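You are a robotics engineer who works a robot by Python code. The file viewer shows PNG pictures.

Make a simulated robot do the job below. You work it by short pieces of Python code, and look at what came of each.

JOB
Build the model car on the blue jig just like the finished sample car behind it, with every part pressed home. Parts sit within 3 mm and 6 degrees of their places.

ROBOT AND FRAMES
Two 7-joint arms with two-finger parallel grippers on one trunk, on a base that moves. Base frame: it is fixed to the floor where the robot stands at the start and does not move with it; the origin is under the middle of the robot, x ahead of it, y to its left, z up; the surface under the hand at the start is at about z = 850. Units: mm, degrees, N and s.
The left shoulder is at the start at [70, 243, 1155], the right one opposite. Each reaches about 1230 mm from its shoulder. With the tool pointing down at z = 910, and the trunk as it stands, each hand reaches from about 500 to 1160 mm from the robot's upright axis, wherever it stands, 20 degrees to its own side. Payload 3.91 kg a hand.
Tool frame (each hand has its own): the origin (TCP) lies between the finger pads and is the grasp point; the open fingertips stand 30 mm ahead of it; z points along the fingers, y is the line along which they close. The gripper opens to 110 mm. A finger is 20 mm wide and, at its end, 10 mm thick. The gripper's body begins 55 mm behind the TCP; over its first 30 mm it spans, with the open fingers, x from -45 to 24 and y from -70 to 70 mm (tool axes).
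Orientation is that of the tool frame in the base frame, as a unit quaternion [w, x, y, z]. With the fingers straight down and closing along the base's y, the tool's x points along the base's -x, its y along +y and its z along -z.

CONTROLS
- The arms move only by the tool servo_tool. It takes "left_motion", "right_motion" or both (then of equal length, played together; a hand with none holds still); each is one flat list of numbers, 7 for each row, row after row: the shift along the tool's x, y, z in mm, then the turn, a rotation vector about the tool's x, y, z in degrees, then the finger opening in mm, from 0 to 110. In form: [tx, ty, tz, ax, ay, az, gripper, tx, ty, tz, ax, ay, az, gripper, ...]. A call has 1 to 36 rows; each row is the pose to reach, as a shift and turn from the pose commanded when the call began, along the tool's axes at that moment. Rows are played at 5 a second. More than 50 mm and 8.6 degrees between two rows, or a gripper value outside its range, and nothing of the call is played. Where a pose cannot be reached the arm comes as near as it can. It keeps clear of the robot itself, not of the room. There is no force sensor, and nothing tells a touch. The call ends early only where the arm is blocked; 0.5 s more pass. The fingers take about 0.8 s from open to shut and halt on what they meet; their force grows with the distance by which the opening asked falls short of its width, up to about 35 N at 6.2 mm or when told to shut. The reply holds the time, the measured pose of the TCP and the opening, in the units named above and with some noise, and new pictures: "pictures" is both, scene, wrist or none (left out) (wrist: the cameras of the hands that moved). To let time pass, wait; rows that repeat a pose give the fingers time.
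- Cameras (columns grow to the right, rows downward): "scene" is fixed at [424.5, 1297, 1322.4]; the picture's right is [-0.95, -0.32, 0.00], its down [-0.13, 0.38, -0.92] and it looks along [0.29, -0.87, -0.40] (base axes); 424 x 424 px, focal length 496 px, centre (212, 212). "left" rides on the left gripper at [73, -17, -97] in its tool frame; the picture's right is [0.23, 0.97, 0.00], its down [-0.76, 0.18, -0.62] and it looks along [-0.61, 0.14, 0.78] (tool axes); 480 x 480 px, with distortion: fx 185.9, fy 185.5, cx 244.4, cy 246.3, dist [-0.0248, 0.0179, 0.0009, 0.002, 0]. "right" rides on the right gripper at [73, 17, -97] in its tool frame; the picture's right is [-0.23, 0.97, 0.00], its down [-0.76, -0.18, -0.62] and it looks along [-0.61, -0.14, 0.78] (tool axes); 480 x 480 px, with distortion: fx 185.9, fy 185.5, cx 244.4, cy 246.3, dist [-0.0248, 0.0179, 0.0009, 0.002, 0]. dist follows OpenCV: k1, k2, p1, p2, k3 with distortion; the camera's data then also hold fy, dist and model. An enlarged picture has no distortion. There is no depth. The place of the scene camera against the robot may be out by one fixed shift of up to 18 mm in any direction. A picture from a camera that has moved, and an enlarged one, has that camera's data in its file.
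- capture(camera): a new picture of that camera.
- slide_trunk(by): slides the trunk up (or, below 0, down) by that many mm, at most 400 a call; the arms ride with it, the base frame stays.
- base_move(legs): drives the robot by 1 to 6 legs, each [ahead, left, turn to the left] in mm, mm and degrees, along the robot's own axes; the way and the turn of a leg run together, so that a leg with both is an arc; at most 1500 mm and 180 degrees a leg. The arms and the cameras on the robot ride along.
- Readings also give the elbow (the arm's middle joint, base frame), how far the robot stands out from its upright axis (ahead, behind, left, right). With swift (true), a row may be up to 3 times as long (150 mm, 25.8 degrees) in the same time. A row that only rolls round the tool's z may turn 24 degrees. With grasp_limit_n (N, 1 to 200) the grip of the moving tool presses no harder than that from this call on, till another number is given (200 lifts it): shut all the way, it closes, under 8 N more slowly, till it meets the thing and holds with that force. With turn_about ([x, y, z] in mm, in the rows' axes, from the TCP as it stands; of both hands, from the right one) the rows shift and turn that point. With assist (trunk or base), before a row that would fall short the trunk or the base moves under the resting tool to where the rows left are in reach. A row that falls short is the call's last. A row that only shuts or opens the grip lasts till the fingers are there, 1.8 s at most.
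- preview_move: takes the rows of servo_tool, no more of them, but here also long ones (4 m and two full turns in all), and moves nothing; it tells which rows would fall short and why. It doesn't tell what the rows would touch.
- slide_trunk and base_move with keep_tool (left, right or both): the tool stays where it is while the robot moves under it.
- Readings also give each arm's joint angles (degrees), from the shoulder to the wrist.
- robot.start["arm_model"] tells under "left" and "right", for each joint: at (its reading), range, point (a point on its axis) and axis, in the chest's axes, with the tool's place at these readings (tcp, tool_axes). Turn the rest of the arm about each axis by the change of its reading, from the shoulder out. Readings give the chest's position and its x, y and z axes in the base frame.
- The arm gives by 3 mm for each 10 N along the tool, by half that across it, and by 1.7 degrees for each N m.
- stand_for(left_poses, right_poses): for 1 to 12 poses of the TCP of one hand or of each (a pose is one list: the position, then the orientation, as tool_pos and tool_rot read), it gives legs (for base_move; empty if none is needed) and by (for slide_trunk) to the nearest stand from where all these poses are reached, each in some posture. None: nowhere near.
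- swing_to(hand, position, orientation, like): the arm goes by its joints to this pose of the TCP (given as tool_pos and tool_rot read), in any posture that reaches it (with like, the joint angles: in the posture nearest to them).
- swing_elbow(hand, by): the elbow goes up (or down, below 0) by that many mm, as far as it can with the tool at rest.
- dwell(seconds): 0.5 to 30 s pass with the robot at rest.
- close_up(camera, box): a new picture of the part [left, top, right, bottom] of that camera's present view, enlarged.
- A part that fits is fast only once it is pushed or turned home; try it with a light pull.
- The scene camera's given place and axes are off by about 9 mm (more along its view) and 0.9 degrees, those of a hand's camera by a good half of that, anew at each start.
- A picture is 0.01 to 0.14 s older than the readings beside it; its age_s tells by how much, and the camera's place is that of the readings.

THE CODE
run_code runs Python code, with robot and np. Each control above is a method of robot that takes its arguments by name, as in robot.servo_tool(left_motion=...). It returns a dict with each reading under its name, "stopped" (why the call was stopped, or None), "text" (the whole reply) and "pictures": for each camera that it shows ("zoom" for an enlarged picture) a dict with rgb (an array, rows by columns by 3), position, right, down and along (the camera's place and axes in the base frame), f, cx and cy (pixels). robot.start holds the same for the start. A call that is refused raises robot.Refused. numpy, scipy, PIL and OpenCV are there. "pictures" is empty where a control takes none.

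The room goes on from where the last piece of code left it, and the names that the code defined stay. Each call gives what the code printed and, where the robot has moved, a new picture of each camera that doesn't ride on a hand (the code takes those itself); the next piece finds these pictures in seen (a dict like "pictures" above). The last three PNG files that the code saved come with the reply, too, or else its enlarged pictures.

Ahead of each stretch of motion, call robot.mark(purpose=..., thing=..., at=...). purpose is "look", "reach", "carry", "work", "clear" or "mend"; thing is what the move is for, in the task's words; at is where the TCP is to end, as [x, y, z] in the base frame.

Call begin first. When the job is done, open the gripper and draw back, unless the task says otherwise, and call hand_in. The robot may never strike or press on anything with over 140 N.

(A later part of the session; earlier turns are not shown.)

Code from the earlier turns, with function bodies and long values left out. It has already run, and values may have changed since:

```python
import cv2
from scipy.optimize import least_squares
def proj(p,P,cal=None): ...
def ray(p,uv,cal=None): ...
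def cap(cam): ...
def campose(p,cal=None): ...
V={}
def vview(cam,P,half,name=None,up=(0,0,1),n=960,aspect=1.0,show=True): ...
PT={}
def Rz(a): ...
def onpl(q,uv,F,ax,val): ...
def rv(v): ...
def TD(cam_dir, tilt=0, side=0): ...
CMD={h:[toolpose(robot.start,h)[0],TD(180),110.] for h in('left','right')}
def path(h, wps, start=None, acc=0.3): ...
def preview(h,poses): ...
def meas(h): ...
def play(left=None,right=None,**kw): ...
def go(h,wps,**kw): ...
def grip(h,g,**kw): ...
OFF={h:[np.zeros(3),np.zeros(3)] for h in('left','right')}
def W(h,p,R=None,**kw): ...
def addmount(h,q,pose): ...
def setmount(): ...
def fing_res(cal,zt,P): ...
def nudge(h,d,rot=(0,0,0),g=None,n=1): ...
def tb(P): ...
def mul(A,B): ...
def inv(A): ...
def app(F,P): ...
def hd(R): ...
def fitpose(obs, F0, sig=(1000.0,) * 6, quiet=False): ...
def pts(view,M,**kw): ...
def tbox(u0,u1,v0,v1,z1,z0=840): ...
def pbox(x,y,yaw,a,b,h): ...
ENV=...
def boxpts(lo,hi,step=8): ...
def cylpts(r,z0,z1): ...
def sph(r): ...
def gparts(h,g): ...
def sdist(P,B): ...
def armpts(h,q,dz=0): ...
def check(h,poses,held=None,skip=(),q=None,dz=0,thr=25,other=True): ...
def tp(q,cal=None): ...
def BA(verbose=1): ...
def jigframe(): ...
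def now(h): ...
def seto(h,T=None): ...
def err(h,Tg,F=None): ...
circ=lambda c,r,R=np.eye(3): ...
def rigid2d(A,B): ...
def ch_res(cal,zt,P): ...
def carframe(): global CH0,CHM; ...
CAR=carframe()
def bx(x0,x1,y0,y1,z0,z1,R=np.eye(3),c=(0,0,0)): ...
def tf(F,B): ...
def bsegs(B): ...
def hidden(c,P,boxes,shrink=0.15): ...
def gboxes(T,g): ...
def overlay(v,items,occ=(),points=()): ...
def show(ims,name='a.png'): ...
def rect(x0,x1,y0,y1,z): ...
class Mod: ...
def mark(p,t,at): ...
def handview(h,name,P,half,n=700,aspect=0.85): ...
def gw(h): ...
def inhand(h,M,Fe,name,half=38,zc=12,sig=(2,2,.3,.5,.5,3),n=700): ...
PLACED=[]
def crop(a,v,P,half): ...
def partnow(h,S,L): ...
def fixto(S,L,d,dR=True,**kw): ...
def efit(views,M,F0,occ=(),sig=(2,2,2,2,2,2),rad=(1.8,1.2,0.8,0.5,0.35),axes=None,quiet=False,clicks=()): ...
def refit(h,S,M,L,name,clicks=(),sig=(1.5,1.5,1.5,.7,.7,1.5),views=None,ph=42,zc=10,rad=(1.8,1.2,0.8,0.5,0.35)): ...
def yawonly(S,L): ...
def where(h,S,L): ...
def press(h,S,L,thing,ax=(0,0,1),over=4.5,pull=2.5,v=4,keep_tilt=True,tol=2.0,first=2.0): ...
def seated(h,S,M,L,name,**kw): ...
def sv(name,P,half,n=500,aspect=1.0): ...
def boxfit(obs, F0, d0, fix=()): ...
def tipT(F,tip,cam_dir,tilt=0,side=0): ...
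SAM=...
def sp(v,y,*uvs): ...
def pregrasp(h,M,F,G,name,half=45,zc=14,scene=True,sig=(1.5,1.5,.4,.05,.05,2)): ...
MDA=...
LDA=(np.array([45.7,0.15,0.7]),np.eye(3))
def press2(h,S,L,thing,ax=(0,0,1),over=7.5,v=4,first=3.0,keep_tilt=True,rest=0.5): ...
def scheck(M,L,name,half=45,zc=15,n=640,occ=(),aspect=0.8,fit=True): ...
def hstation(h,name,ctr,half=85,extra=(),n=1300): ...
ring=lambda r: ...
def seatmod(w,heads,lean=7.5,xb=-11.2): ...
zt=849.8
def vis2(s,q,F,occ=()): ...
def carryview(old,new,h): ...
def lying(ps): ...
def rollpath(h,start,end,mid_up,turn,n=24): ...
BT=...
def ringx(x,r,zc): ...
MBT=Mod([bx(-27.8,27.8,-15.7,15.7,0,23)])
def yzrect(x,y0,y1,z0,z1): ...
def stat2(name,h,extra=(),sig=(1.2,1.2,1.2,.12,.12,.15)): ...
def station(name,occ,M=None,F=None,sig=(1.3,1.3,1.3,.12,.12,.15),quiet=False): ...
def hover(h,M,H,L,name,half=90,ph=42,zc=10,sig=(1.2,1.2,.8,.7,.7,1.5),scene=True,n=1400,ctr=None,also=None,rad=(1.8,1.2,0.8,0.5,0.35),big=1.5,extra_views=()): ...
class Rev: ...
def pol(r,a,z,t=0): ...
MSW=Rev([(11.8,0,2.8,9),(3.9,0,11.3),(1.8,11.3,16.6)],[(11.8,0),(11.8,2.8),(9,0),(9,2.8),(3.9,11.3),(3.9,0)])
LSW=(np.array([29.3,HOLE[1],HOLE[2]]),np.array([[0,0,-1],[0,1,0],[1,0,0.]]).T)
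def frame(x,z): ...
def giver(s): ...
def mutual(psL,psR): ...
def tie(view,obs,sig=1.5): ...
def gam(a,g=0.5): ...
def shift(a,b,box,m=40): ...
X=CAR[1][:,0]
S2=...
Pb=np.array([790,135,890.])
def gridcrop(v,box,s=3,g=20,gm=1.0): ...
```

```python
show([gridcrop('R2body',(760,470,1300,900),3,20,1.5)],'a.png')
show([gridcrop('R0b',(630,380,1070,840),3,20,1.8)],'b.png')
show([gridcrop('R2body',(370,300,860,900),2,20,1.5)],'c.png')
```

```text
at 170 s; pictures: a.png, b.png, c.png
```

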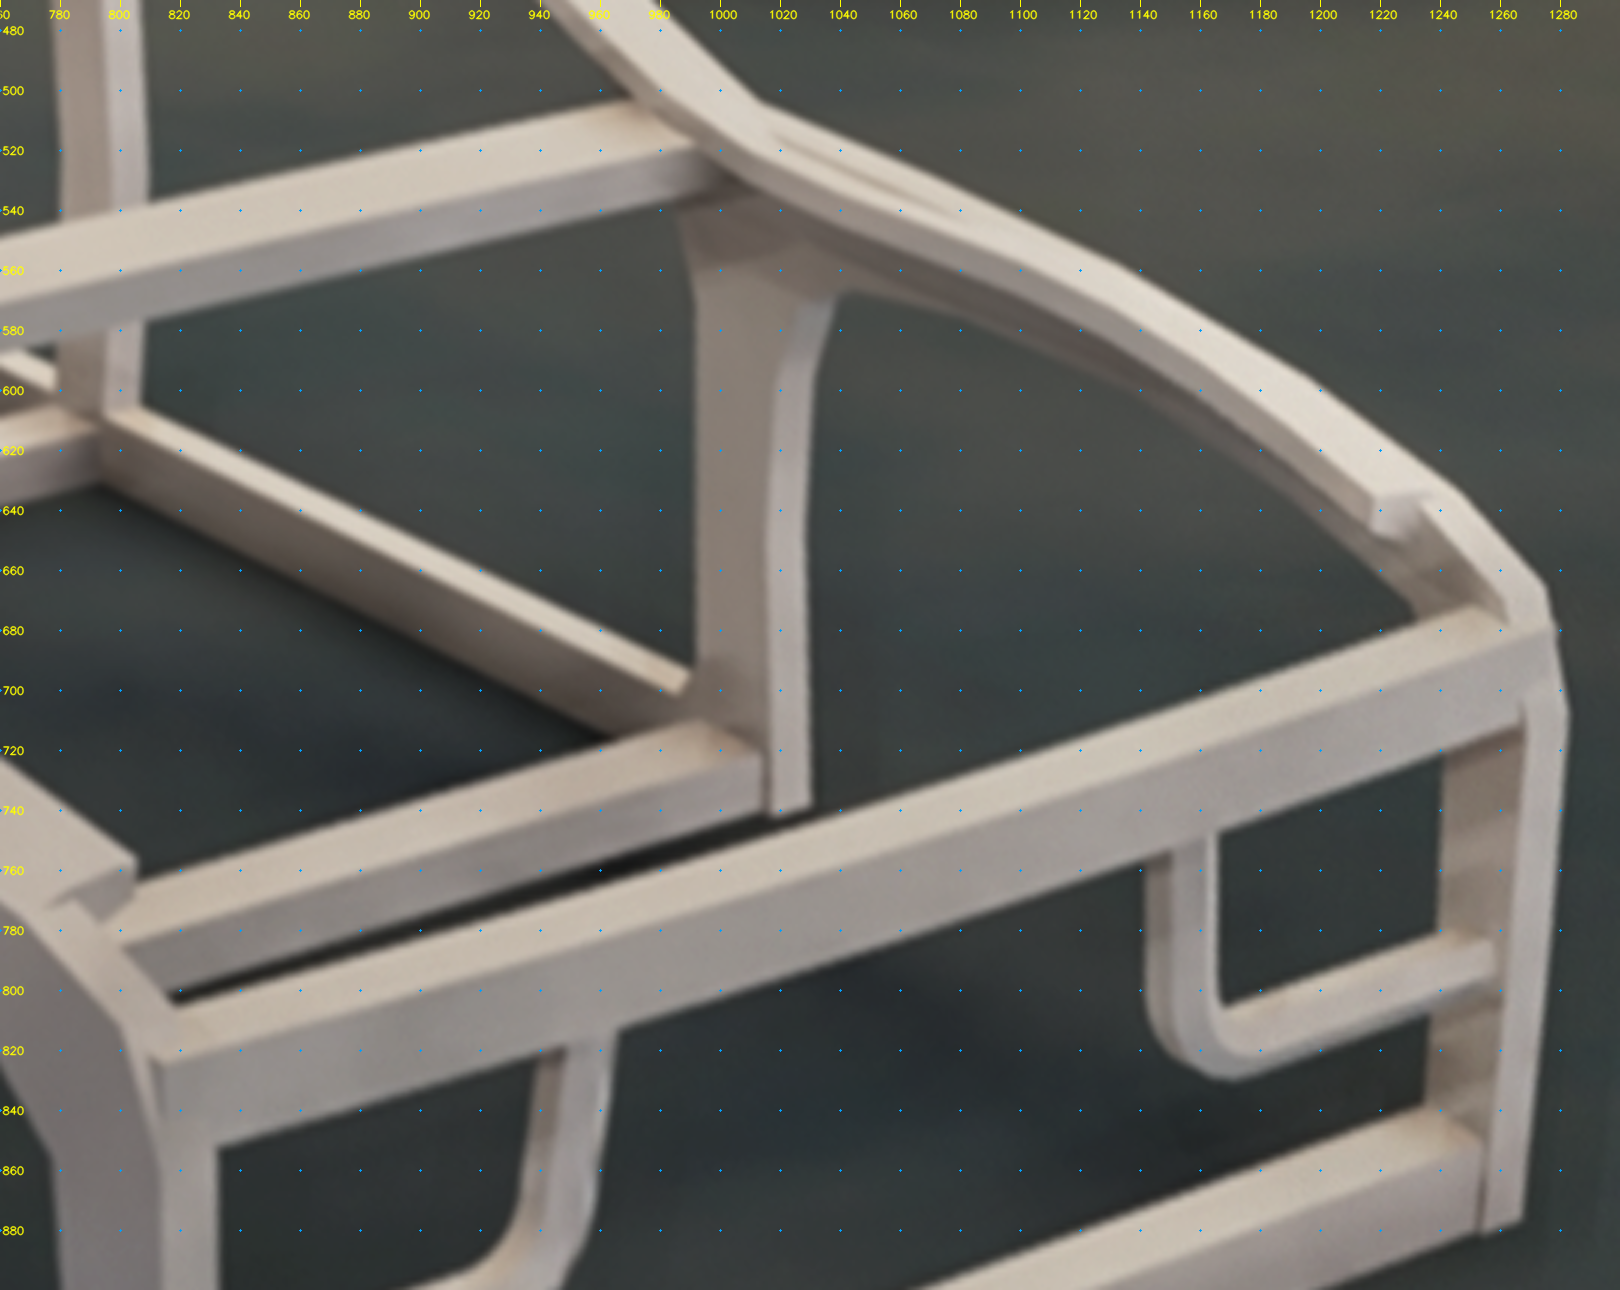

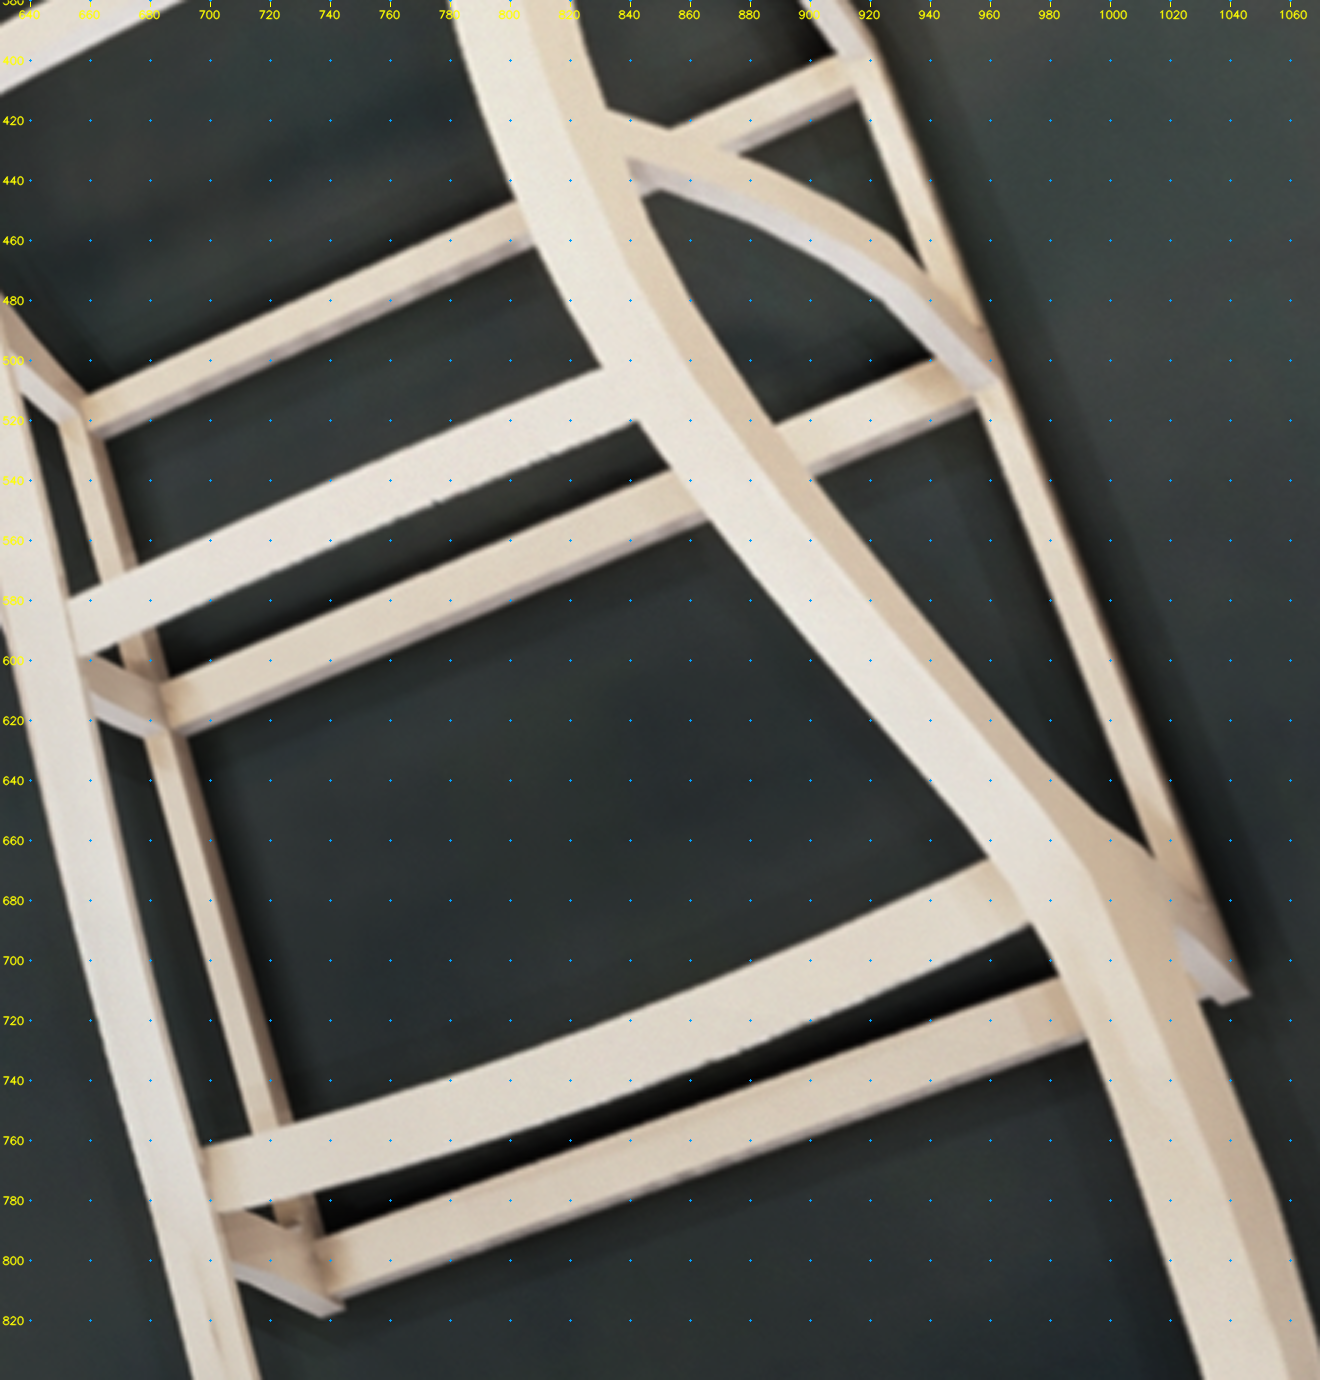

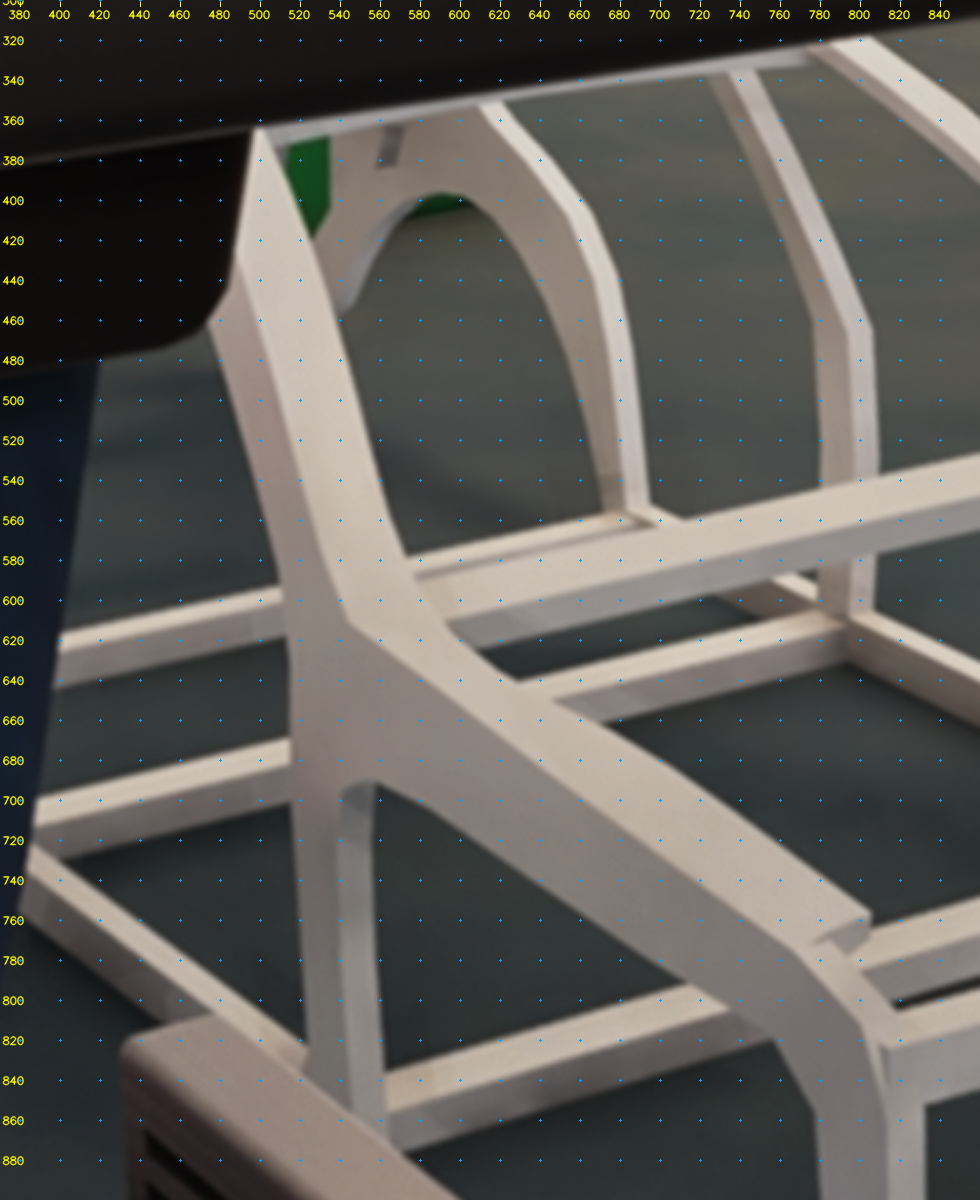

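```python
def symfit(obs,F0,prior={},vs=1.0,fixF=False,init={}):
    names=sorted({o[0] for o in obs});views=sorted({o[2] for o in obs})
    P0={}
    for n in names:
        rs=[]
        A=np.zeros((3,3));b=np.zeros(3)
        for m,s,v,uv in obs:
            if m!=n:continue
            c,d=ray(V[v],uv);c=(c-F0[0])@F0[1]*[1,s,1];d=d@F0[1]*[1,s,1];Mx=np.eye(3)-np.outer(d,d);A+=Mx;b+=Mx@c
        for ax,val in prior.get(n,{}).items():A[ax,ax]+=1;b[ax]+=val
        P0[n]=np.linalg.lstsq(A,b,rcond=None)[0]
    def un(x):
        F=(F0[0]+[x[0],x[1],0],Rz(x[2])@F0[1]);return F,{n:x[3+3*i:6+3*i] for i,n in enumerate(names)},{v:x[3+3*len(names)+3*i:][:3] for i,v in enumerate(views)}
    def res(x):
        F,P,D=un(x);o=[]
        for n,s,v,uv in obs:
            Pw=app(F,P[n]*[1,s,1])+D[v];q=V[v];o.append((proj(q,Pw)-uv)/(q['f']/np.linalg.norm(Pw-campose(q)[0]))/0.2)
        o.append([(P[n][ax]-val)/0.1 for n in prior for ax,val in prior[n].items() if n in P])
        o+= [D[v]/vs for v in views];o.append(x[:3]*(100 if fixF else 1e-3))
        return np.concatenate(o)
    s=least_squares(res,np.r_[0,0,0,np.concatenate([P0[n] for n in names]),np.zeros(3*len(views))],loss='soft_l1',f_scale=2)
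    F,P,D=un(s.x);r=np.linalg.norm(s.fun[:2*len(obs)].reshape(-1,2),axis=1)*0.2
    print('pose',F[0],'yaw %.2f'%hd(F[1]),D)
    for n in names:print(n,P[n],np.round([e for e,o in zip(r,obs) if o[0]==n],1))
    return F,P,D
ob=[('a',-1,'Sbody',(1259,843)),('a',-1,'R0b',(737,819)),('a',1,'R2body',(1030,738.5)),('a',1,'R0b',(1046.5,711.5)),
('a2',1,'R2body',(1017,742)),('a2',1,'R0b',(1037,715)),('a2',-1,'R0b',(745,816)),
('b',-1,'Sbody',(466,823)),
('c',1,'Sbody',(832.5,556)),('c',1,'R2body',(792,612)),
('c2',1,'Sbody',(795,555.5)),('c2',-1,'R0b',(683,607.5)),
('c3',1,'R2body',(793,631)),('c3',-1,'R0b',(692,625)),
('d',1,'Sbody',(579,551)),('d',-1,'R0b',(661,523)),('d2',1,'Sbody',(550,550.5)),('d2',-1,'R0b',(658,512)),
('e',1,'Sbody',(892,163)),('e',1,'R0b',(831,502)),('e',-1,'Sbody',(864,282)),('e',-1,'R0b',(652,580)),
('f',1,'Sbody',(930,172)),('f',1,'R0b',(842,519.5)),('f',-1,'Sbody',(904,297)),('f',-1,'R0b',(657,598.5)),
('g',1,'Sbody',(465,164)),('g',-1,'Sbody',(421,287)),('g2',1,'Sbody',(499,159)),('g2',-1,'Sbody',(463,273)),
('h',1,'Sbody',(1216,319)),('h',1,'R0b',(960,666)),('h',1,'R2body',(970,503)),('h',-1,'Sbody',(1206,498)),('h',-1,'R0b',(696,763)),
('i',1,'Sbody',(1260,332)),('i',1,'R0b',(973,687)),('i',1,'R2body',(992,519)),('i',-1,'Sbody',(1250,519)),('i',-1,'R0b',(703,784)),
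('j',-1,'Sbody',(1692,838)),('j',1,'R2body',(1267,877)),
('k',1,'R2body',(1013,722)),('k',-1,'R0b',(741,810)),('k2',1,'R2body',(992,710)),('k2',-1,'R0b',(735,793)),
('l',1,'R2body',(1218,636)),('l',-1,'R2body',(806,757)),('l',-1,'Sbody',(1628,563)),
('m',1,'Sbody',(226,263)),('m',-1,'Sbody',(151,427))]
BD,PB,DB=symfit(ob,(np.array([780,135,zt-0.6]),Rz(193)),prior={'a':{0:60.85,2:0.6},'b':{2:0.6},'c3':{2:0.6},'a2':{2:.6}})
```

```text
pose [792.45 138.62 849.2 ] yaw -166.16 {'R0b': array([-0.69,  0.28,  1.19]), 'R2body': array([ 0.99, -0.15,  0.62]), 'Sbody': array([-0.24, -0.13, -0.18])}
a [60.85 55.12  0.57] [0.2 0.  0.1 0.1]
a2 [60.83 51.9   0.61] [0.2 0.2 0.1]
b [-59.    55.46   0.6 ] [0.]
c [-11.11  50.65   5.44] [0.3 0.3]
c2 [-17.38  51.79   4.71] [0.1 0.1]
c3 [-11.57  51.71   0.63] [0.3 0.2]
d [-52.53  51.17   4.86] [0.1 0.1]
d2 [-57.28  51.14   4.85] [0.1 0.1]
e [-0.01 30.64 79.15] [0.3 0.2 0.7 0.2]
f [ 5.85 31.48 77.43] [0.2 0.2 0.4 0.1]
g [-67.41  30.18  77.41] [0.1 0.1]
g2 [-61.51  27.84  79.05] [0.3 0.3]
h [51.47 44.06 49.75] [0.7 0.1 0.9 1.6 0.4]
i [57.94 44.69 47.56] [0.3 0.3 0.2 1.  0.3]
j [125.8   49.03   0.38] [0. 0.]
k [59.44 51.37  4.58] [0.1 0.1]
k2 [53.27 51.62  4.88] [0. 0.]
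l [115.05  43.72  42.35] [0.1 0.1 0. ]
m [-107.45   39.24   57.18] [0.2 0.2]
at 170 s; pictures: none, as the robot has not moved
```

```python
hm=(PT['haA']+PT['haB'])/2;lm=(PT['haC']+PT['haD'])/2
yaw=np.degrees(np.arctan2(*(PT['haC']+PT['haA']-PT['haD']-PT['haB'])[[1,0]]))-90
HA=(hm-Rz(yaw)@[-70.6,0,79.5],Rz(yaw));print(HA[0],yaw,[mul(inv(HA),(PT[k],np.eye(3)))[0] for k in('haA','haB','haC','haD')])
def tipS(F,tip,cam_dir,lean):
    # tool leaned about the part's Y axis (lean>0: hand toward the rear)
    R=F[1]@rv([0,-lean,0])@TD(cam_dir);return (app(F,tip)-30*R[:,2],R)
csc=campose(cap('scene'))[0]
def blocks(h,q,T,g,targets):
    A=armpts(h,q);G=np.vstack(list(gparts(h,g).values()))@T[1].T+T[0];o=[]
    for t in targets:
        d=t-csc;d/=np.linalg.norm(d)
        f=lambda P:np.linalg.norm(np.cross(P-csc,d),axis=1).min()
        o.append((round(f(A)-50),round(f(G))))
    return o
for cd in(-90,90):
    G=tipS(HA,[-87.3,0,72],cd,27)
    print(cd,G[0],G[1][:,2],hd(G[1]))
    c=CMD['left']
    ps=path('left',[dict(p=c[0]-60*c[1][:,2],g=30,v=20),dict(p=c[0]+[0,30,110],r=40),W('left',G[0]-100*G[1][:,2],G[1],g=52,r=40),W('left',G[0]-45*G[1][:,2],G[1],g=52,v=25)])
    q=check('left',ps,thr=20)
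    print(blocks('left',q,(ps[-1][0],ps[-1][1]),52,[app(CAR,p) for p in([-96,-55,0],[-96,0,10],[-96,55,0],[0,-55,5],[60,55,5])]))
    print(preview('left',ps))
```

```text
[437.43 675.34 798.88] -77.5760096723789 [array([-70.55,  39.19,  79.42]), array([-70.65, -39.19,  79.58]), array([-103.89,   48.05,   62.33]), array([-103.79,  -47.7 ,   62.29])]
-90 [415.72 773.9  897.61] [ 0.1  -0.44 -0.89] -167.57600967237892
left 21 rows; ik err 0.3 q end [ 67. 111. -81. 101. 123. -76.  -4.] {'fing-chassis': (15.7, 0), 'fing-chplate': (19.7, 0), 'fing-dashP': (3.1, 0), 'fing-knob': (13.5, 0), 'fing-s2P': (13.9, 0), 'fing-s2B': (13.0, 0)}
[(33, 5), (60, 26), (86, 52), (46, 17), (96, 64)]
every row is in reach
90 [415.72 773.9  897.61] [ 0.1  -0.44 -0.89] 12.423990327621093
left 23 rows; ik err 0.3 q end [ 147.  121. -124.  101.   96. -111. -172.] {'fing-chassis': (15.3, 0), 'fing-chplate': (19.2, 0), 'fing-dashP': (3.1, 0), 'fing-knob': (13.1, 0), 'fing-s2P': (13.4, 0), 'fing-s2B': (13.0, 0)}
[(38, 0), (64, 27), (89, 51), (55, 17), (103, 64)]
every row is in reach
at 170 s; pictures: scene
```

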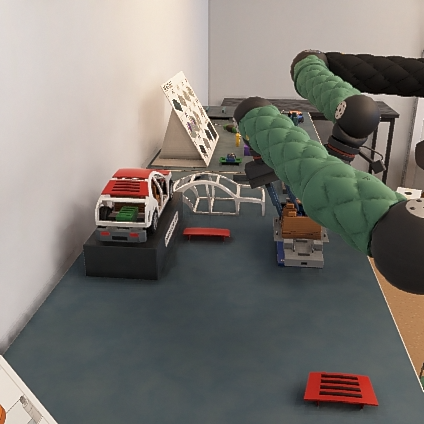

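```python
print([ (j['range']) for j in robot.start['arm_model']['left']['joints']] if 'joints' in robot.start['arm_model']['left'] else robot.start['arm_model']['left'].keys())
cl=CMD['left'];cr=CMD['right']
dl=[1.1,1.1,-0.8,-1.5];dr=[-1.1,-1.1,0.8,1.6]
psL=[(cl[0]+X*d,cl[1],cl[2]) for d in dl];psR=[(cr[0]+X*d,cr[1],cr[2]) for d in dr]
mark('work','steering wheel',psL[-1][0]+OFF['left'][0])
play(left=psL,right=psR)
mark('clear','steering wheel',CMD['left'][0]+OFF['left'][0])
grip('left',30,grasp_limit_n=200)
S3=hover('left',MSW,S2['H'],LSW,'Hsw7',half=80,ph=32,zc=4,scene=False,n=1400,sig=(1,1,1,2,2,2),rad=(1.5,1.0,0.7,0.5,0.35))
```

```text
dict_keys(['at', 'range', 'point', 'axis', 'slides', 'tcp', 'tool_axes'])
left t 170.4 pos [584.2 308.3 954.8] d [-1.17 -1.65  0.64] drot [-0.02  0.43 -0.14] grip 22.7 q [71.2, 62.7, -69.3, 120.5, 105.3, -105.7, -16.8] elb [338.6, 704.6, 1078.9]
right t 170.4 pos [517.8 273.4 957.7] d [-2.22 -2.35  6.3 ] drot [-0.28 -0.07 -0.42] grip 8.8 q [93.0, 1.0, -93.4, 114.7, -108.7, 90.1, -77.8] elb [611.8, -218.9, 1178.4]
left t 171.0 pos [584.1 307.7 954.8] d [-1.27 -2.25  0.64] drot [-0.01  0.11 -0.29] grip 29.5 q [71.2, 62.7, -69.3, 120.7, 105.0, -105.5, -16.8] elb [338.6, 704.6, 1078.9]
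efit d [-0.45 -0.37 -0.02  0.   -0.02  0.02] sd [0.28 0.05 0.24 0.12 0.11 0.08] n [304] med [0.03]
efit d [-0.78 -0.72  0.14 -0.    0.31 -0.43] sd [0.5  0.21 0.71 2.   0.67 0.84] n [327] med [0.1]
PART err in car frame [ 0.52 -0.11 -0.37] rot [-0.07  0.5  -0.1 ] | off [-1.52 -2.3   0.12] hold [-2.82 -0.67 25.04]
at 171 s; pictures: scene, a.png
```

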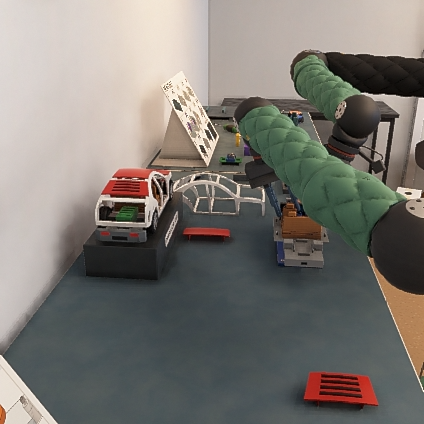

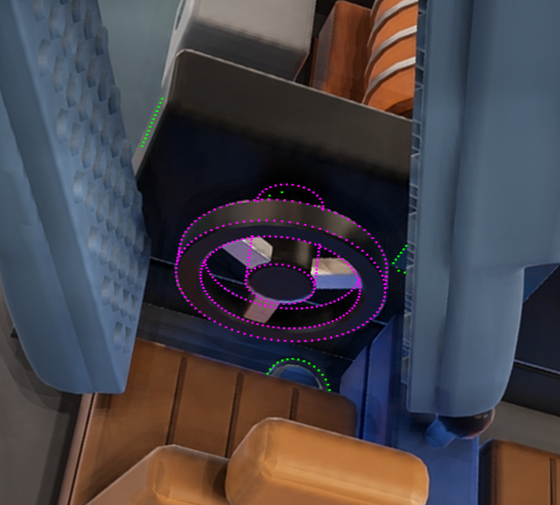

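```python
print(robot.start['arm_model']['left']['range'],robot.start['arm_model']['right']['range'])
GH=tipS(HA,[-87.3,0,72],-90,27)
c=CMD['left']
psL=path('left',[dict(p=c[0]-55*c[1][:,2],g=30,v=22),dict(p=c[0]+[10,50,105],r=40),W('left',GH[0]-100*GH[1][:,2],GH[1],g=52,r=40),W('left',GH[0]-40*GH[1][:,2],GH[1],g=52,v=25)])
qL=check('left',psL,thr=20)
GHc=tipS(CAR,[-87.3,0,72],-90,27)
ps2=path('left',[W('left',GHc[0]+[0,0,40],GHc[1]),W('left',*GHc)],start=psL[-1]);check('left',ps2,q=qL,thr=10,other=False)
GB=tipT(BT,[0,0,12],90,12)
c=CMD['right'];up=-CAR[1]@np.array([0,0.48,-2.82])
pre=[(c[0]-up*0.6,c[1],0),(c[0]+up*0.7,c[1],0),(c[0]+up*1.85,c[1],0),(c[0]+up*1.85,c[1],19),(c[0]+up*1.85,c[1],19)]
p0=pre[-1][0]
psR=pre+path('right',[dict(p=p0-50*c[1][:,2],g=20,v=22),dict(p=p0+[-10,-30,95],r=40),dict(p=[760,110,1060],r=100,g=50),W('right',GB[0]-110*GB[1][:,2],GB[1],g=70,r=50),W('right',GB[0]-24*GB[1][:,2],GB[1],g=70,v=25)],start=pre[-1])
check('right',psR,thr=25,other=False);print(len(psL),len(psR),mutual(psL,psR))
```

```text
[[-66.0, 170.0], [-23.0, 147.0], [-147.0, 147.0], [2.0, 144.0], [-164.0, 164.0], [-115.0, 115.0], [-172.0, 172.0]] [[-66.0, 170.0], [-23.0, 147.0], [-147.0, 147.0], [2.0, 144.0], [-164.0, 164.0], [-115.0, 115.0], [-172.0, 172.0]]
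left 21 rows; ik err 0.2 q end [ 67. 111. -81. 102. 123. -76.  -4.] {'fing-chassis': (14.4, 0), 'fing-chplate': (14.7, 0), 'fing-dashP': (4.5, 0), 'fing-knob': (11.7, 0), 'fing-s2P': (12.3, 0), 'fing-s2B': (12.2, 0), 'fing-s1B': (16.3, 0)}
left 14 rows; ik err 0.2 q end [ 67.  92. -66. 130. 110. -70.  47.] {}
right 27 rows; ik err 0.1 q end [  87.    6.  -90.   53.  -98.   77. -150.] {'fing-jigb': (17.7, 0), 'fing-batt': (10.9, 26), 'fing-chassis': (4.3, 0), 'fing-chplate': (8.3, 0), 'fing-shift': (12.1, 0), 'fing-dashP': (-4.9, 0), 'fing-knob': (14.7, 3), 'fing-s1P': (9.0, 0), 'fing-s1B': (18.1, 3), 'fing-enP': (1.6, 3)}
21 27 [23, 36, 41, 40, 45, 56, 76, 112, 148, 198, 253, 320, 391, 465, 541, 610, 666, 705, 729, 748, 771]
at 171 s; pictures: none, as the robot has not moved
```

```python
mark('clear','steering wheel and dashboard',psL[4][0])
play(left=psL[:5],right=psR[:5]) if False else None
mark('reach','battery (right hand); hatch (left hand)',GB[0])
r=play(left=psL,right=psR)
ims=[scheck(MDA,LDA,'t0',half=60,zc=22,n=900,aspect=0.75)]
show([gam(V['t0']['rgb'],0.7),gam(overlay('t0',[(MDA,mul(CAR,LDA)),(MSW,mul(CAR,LSW))],[B for m,l in PLACED if m is not MDA for B in m.at(mul(CAR,l))]),0.7)],'b.png')
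BT2,T,GB2=pregrasp('right',MBT,BT,GB,'Gba',half=50,zc=12,scene=False)
```

```text
left t 177.0 pos [413.4 791.3 932.1] d [-0.31 -1.33 -0.25] drot [-0.1   0.01 -0.04] grip 51.8 q [75.3, 112.1, -86.1, 103.3, 120.6, -78.5, -2.0] elb [-93.0, 758.6, 1202.8]
right t 177.0 pos [1010.4   92.8  915.1] d [-2.32 -2.43  1.98] drot [-0.14  0.01 -0.09] grip 70.1 q [86.9, 7.6, -89.9, 56.7, -99.0, 77.4, -147.9] elb [607.4, -278.4, 1126.7]
efit d [-0.   -0.02 -0.15 -0.38 -0.   -0.  ] sd [0.01 0.11 0.07 0.15 0.01 0.01] n [197] med [0.1]
efit d [ 1.78  1.34  0.44 -0.    0.   -0.19] sd [0.08 0.17 0.21 0.05 0.05 0.24] n [262] med [0.07]
tool - grasp in tool axes [ -1.17  -0.5  -23.65] rot [ 0.17 -0.09 -0.22]
at 177 s; pictures: scene, b.png, a.png
```

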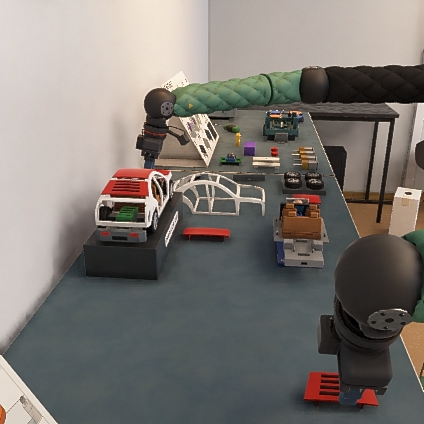

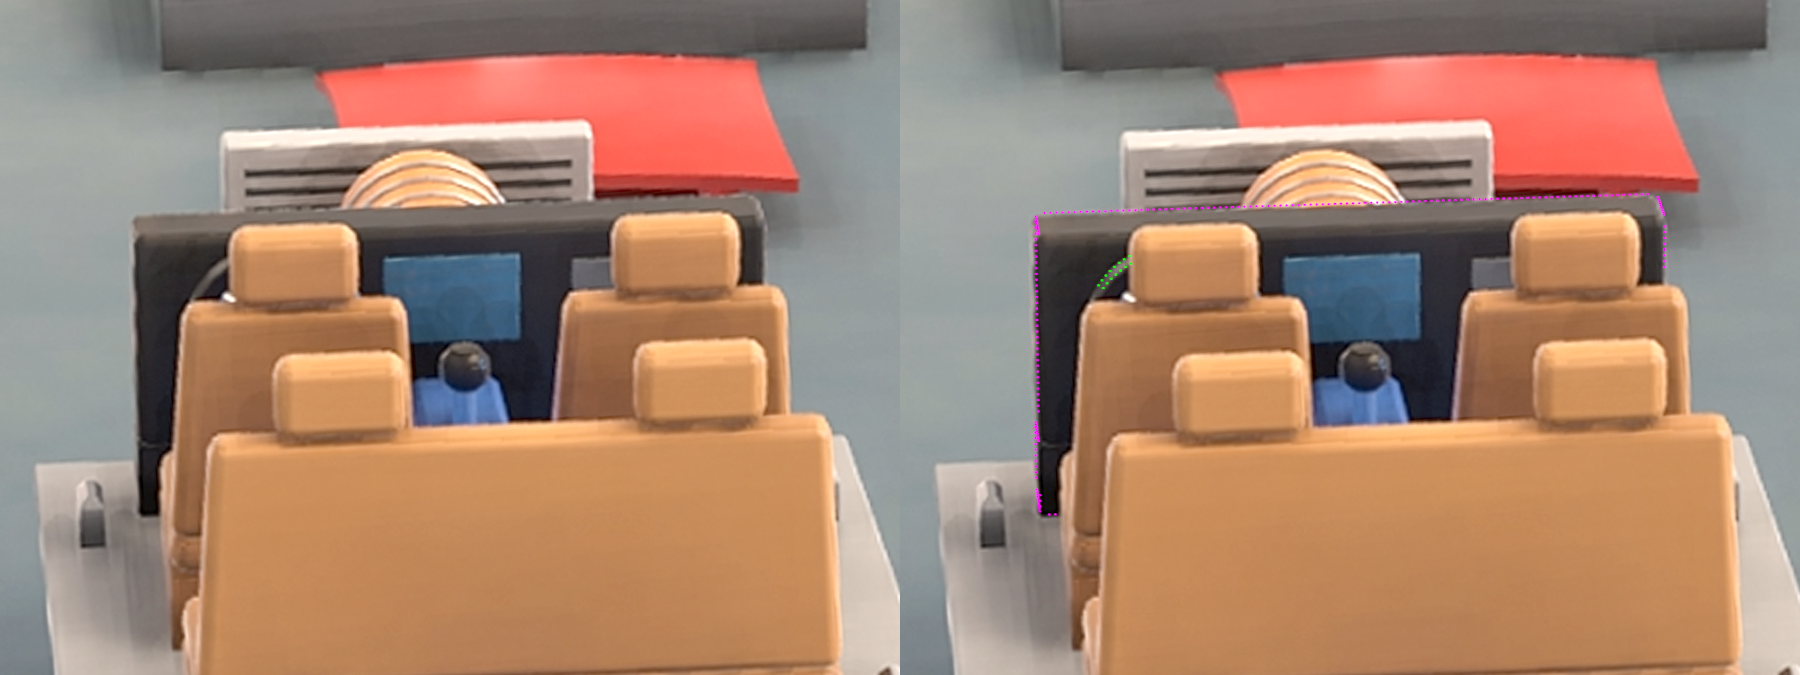

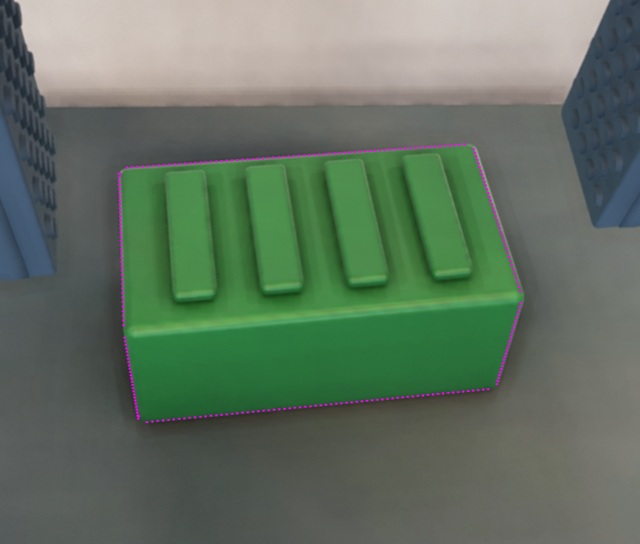

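```python
c=CMD['right']
mark('reach','battery',GB2[0])
go('right',[dict(p=c[0]+GB2[0]-T[0],R=GB2[1]@T[1].T@c[1],g=66,v=14)])
grip('right',0)
HB,im=inhand('right',MBT,BT2,'Iba',half=48,zc=12)
show([im])
LBT=(np.array([-96.6,0,0.4]),Rz(180))
Tt=mul(mul(CAR,(LBT[0]+[0,0,9],LBT[1])),inv(HB));print(Tt[0])
ENV.pop('batt',None)
heldB=np.array([[x,y,z] for x in(-28,0,28) for y in(-16,0,16) for z in(0,12,25)])@HB[1].T+HB[0]
c=CMD['right']
psR=path('right',[dict(p=c[0]+[-12,-3,60],v=30),dict(p=[900,110,1030],r=70),dict(p=[680,260,1050],r=90),W('right',Tt[0]+[0,0,85],Tt[1],r=35),W('right',Tt[0]+[0,0,30],Tt[1],v=25,r=5),W('right',Tt[0]+[0,0,14],Tt[1],v=12)])
check('right',psR,held=heldB,thr=30);print(preview('right',psR))
```

```text
right t 178.1 pos [1016.    93.7  890.9] d [-0.16 -3.15  1.15] drot [-0.34 -0.02  0.21] grip 66.0 q [85.7, 6.9, -90.4, 55.0, -99.4, 76.2, -148.6] elb [609.9, -270.8, 1115.4]
right t 179.2 pos [1014.8   96.   890.9] d [-1.36 -0.85  1.15] drot [-0.1   0.02  0.12] grip 55.0 q [85.6, 6.8, -90.2, 54.9, -99.2, 76.2, -148.7] elb [609.9, -270.8, 1115.4]
efit d [-0.23  0.99 -0.62  0.26 -0.04  0.44] sd [0.16 0.2  0.19 0.46 0.37 0.37] n [201] med [0.07]
hold [ 3.93  0.2  40.2 ] axes [-121.22 -120.63   12.64]
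[518.99 419.87 950.82]
right 22 rows; ik err 0.3 q end [  92.  -14.  -92.   93. -100.   88.  -86.] {'fing-table': (19.0, 0), 'held-table': (10.3, 0), 'palm-wall': (29.1, 0), 'held-jigb': (28.5, 21), 'cam-body': (23.7, 0), 'held-body': (22.6, 4), 'fing-chassis': (18.1, 21), 'held-chassis': (9.4, 21), 'held-chplate': (15.4, 21), 'held-beP': (18.2, 21), 'fing-beB': (29.4, 21), 'held-beB': (16.6, 21)}
every row is in reach
at 179 s; pictures: scene, a.png
```

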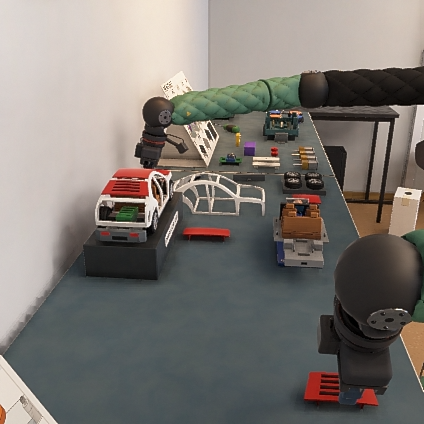

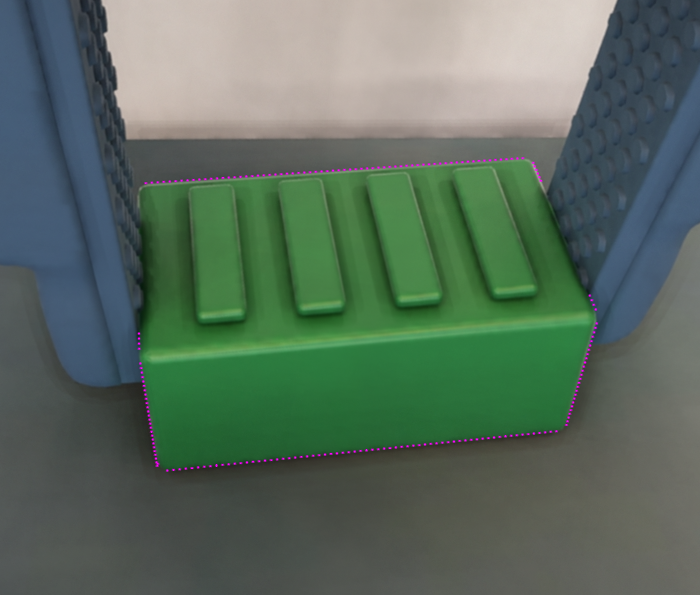

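```python
psR=path('right',[dict(p=c[0]+[-12,-3,60],v=30),dict(p=[900,110,1035],r=70),dict(p=[680,260,1050],r=90),W('right',Tt[0]+[0,0,85]-X*2,Tt[1],r=35),W('right',Tt[0]+[0,0,30]-X*1,Tt[1],v=25,r=5),W('right',Tt[0]+[0,0,5]-X*1,Tt[1],v=12)])
mark('carry','battery',Tt[0]-[0,0,9])
play(right=psR)
S=hover('right',MBT,HB,LBT,'Hba',half=95,ph=55,zc=10,ctr=[-85,0,5])
```

```text
right t 184.2 pos [518.9 420.9 954.7] d [-1.37 -1.95  0.38] drot [-0.01  0.09 -0.1 ] grip 55.0 q [92.1, -13.2, -92.5, 94.3, -100.5, 87.7, -84.2] elb [584.8, -83.3, 1173.5]
efit d [ 0.03  0.26  0.65 -0.   -0.02  0.13] sd [0.05 0.12 0.26 0.12 0.11 0.06] n [379] med [0.08]
efit d [-0.13 -0.13 -2.85 -0.15 -0.35  0.13] sd [0.11 0.1  0.09 0.38 0.23 0.17] n [219, 195] med [0.08, 0.1]
PART err in car frame [-1.45  0.34  9.53] rot [-0.22 -0.38 -0.04] | off [-1.07 -1.55 -0.12] hold [ 4.65  0.33 42.96]
at 184 s; pictures: scene, a.png
```

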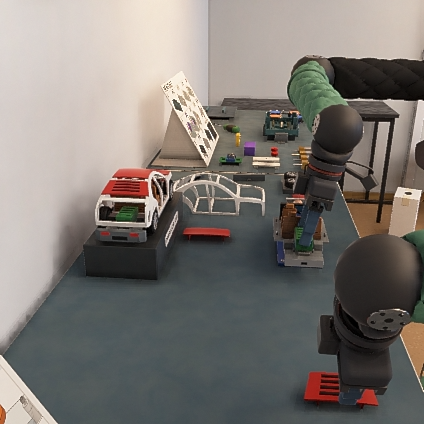

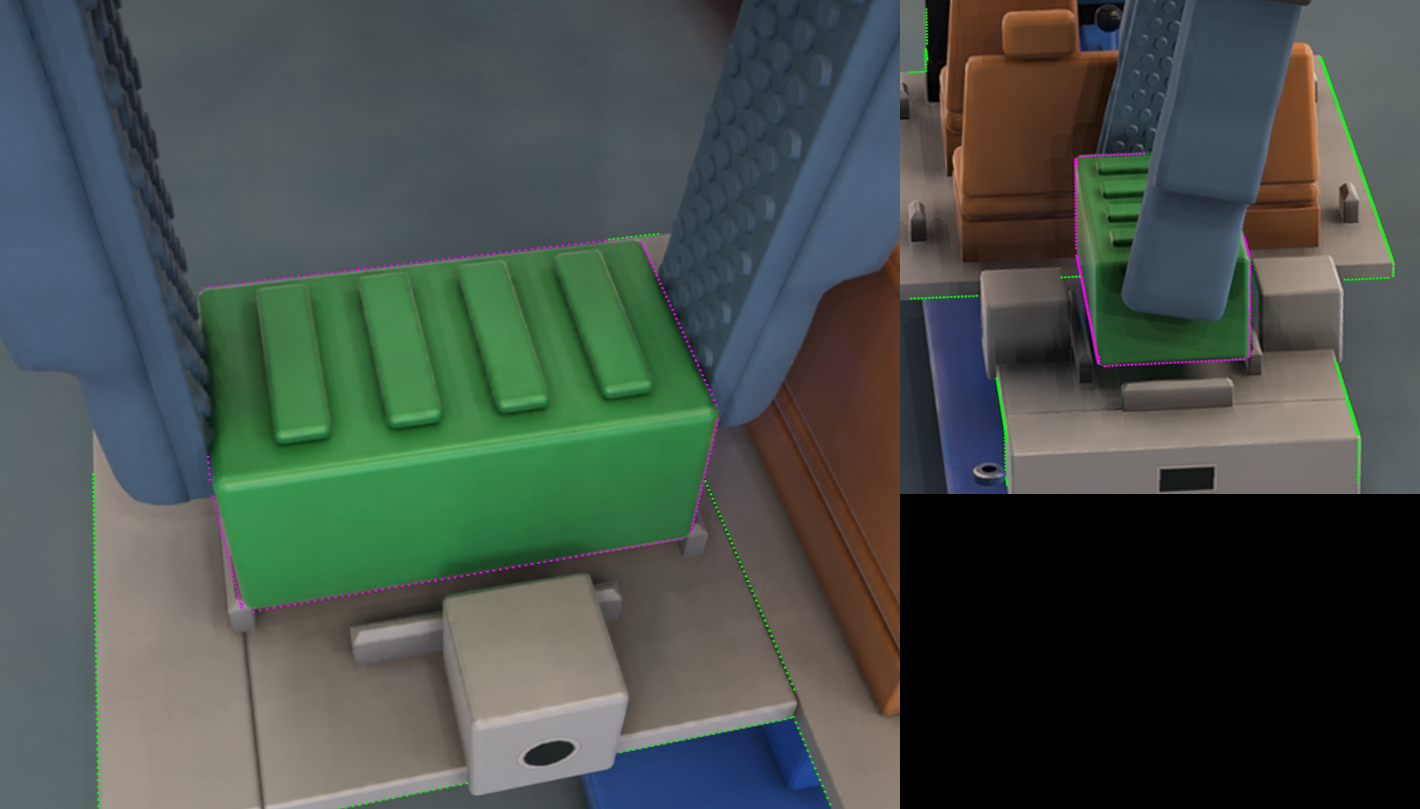

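```python
e=press2('right',S,LBT,'battery',over=8,v=4,first=2.0)
S1=hover('right',MBT,S['H'],LBT,'Hba2',half=95,ph=55,zc=10,ctr=[-85,0,5],sig=(1.2,1.2,3,.7,.7,1.5),rad=(3,1.8,1.2,.8,.5,.35))
```

```text
right t 185.9 pos [518.9 418.9 945.3] d [-1.36 -2.46  1.01] drot [0.2  0.23 0.01] grip 55.0 q [91.0, -12.9, -92.5, 94.6, -101.6, 87.7, -84.3] elb [589.3, -84.3, 1162.8]
  part by camera pose [ 0.34 -1.38  2.33] by reading [ 0.61 -0.57  0.62] give [ 0.48 -1.4   2.83]
efit d [ 0.49 -0.7   1.88  0.   -0.01  0.17] sd [0.05 0.12 0.23 0.1  0.11 0.06] n [401] med [0.06]
efit d [ 0.31  0.06 -0.37  0.08 -0.55  0.12] sd [0.1  0.1  0.1  0.41 0.25 0.16] n [195, 166] med [0.1, 0.09]
PART err in car frame [ 0.14 -0.33  0.1 ] rot [-0.12 -0.75  0.1 ] | off [-1.48 -1.61  0.84] hold [ 4.66  0.02 43.33]
at 186 s; pictures: scene, a.png
```

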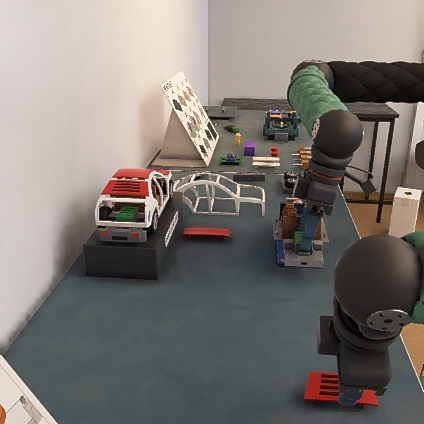

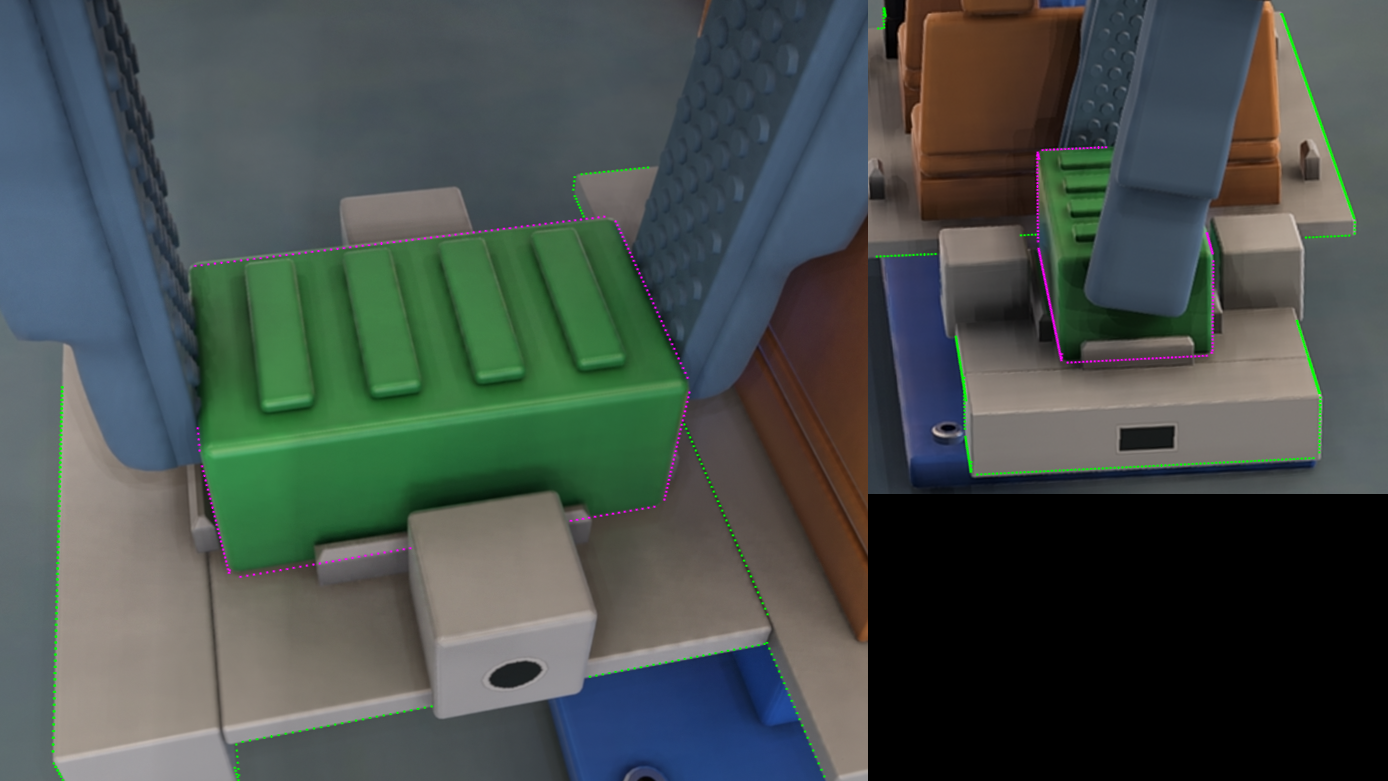

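```python
for v in('R0b','R2body','Sbody','R0a','L0r','S0r','R1body','Lsam','LsamM'):
    F=SAM if 'sam' in v else BD
    c=(campose(V[v])[0]-F[0])@F[1]
    print(v,c,'angle from beam %.1f'%np.degrees(np.arctan2(c[0]-5.9,c[2]-78)),'cowl %.1f'%np.degrees(np.arctan2(c[0]-58,c[2]-48)))
q=V['R0b'];Bq=(BD[0]+DB['R0b'],BD[1])
print(onpl(q,(740,540),Bq,0,0),onpl(q,(750,558),Bq,0,5.85))
show([gridcrop('LsamM',(0,0,V['LsamM']['rgb'].shape[1],V['LsamM']['rgb'].shape[0]//2),1.6,50,1.8)],'a.png')
show([np.clip((V['L0r']['rgb']/255.)**1.5*255,0,255).astype(np.uint8)],'b.png')
show([np.clip((V['R0a']['rgb']/255.)**1.5*255,0,255).astype(np.uint8)],'c.png')
```

```text
R0b [163.44 118.51 450.32] angle from beam 22.9 cowl 14.7
R2body [ 337.79 -219.5   172.48] angle from beam 74.1 cowl 66.0
Sbody [   82.47 -1230.37   486.4 ] angle from beam 10.6 cowl 3.2
R0a [163.44 118.51 450.32] angle from beam 22.9 cowl 14.7
L0r [ 248.07 -404.85  393.89] angle from beam 37.5 cowl 28.8
S0r [   82.47 -1230.37   486.4 ] angle from beam 10.6 cowl 3.2
R1body [ -9.73  64.05 167.42] angle from beam -9.9 cowl -29.6
Lsam [  14.1  -275.81  116.98] angle from beam 11.9 cowl -32.5
LsamM [  14.1  -275.81  116.98] angle from beam 11.9 cowl -32.5
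[ 0.    0.75 79.92] [ 5.85  1.45 77.87]
at 186 s; pictures: a.png, b.png, c.png
```

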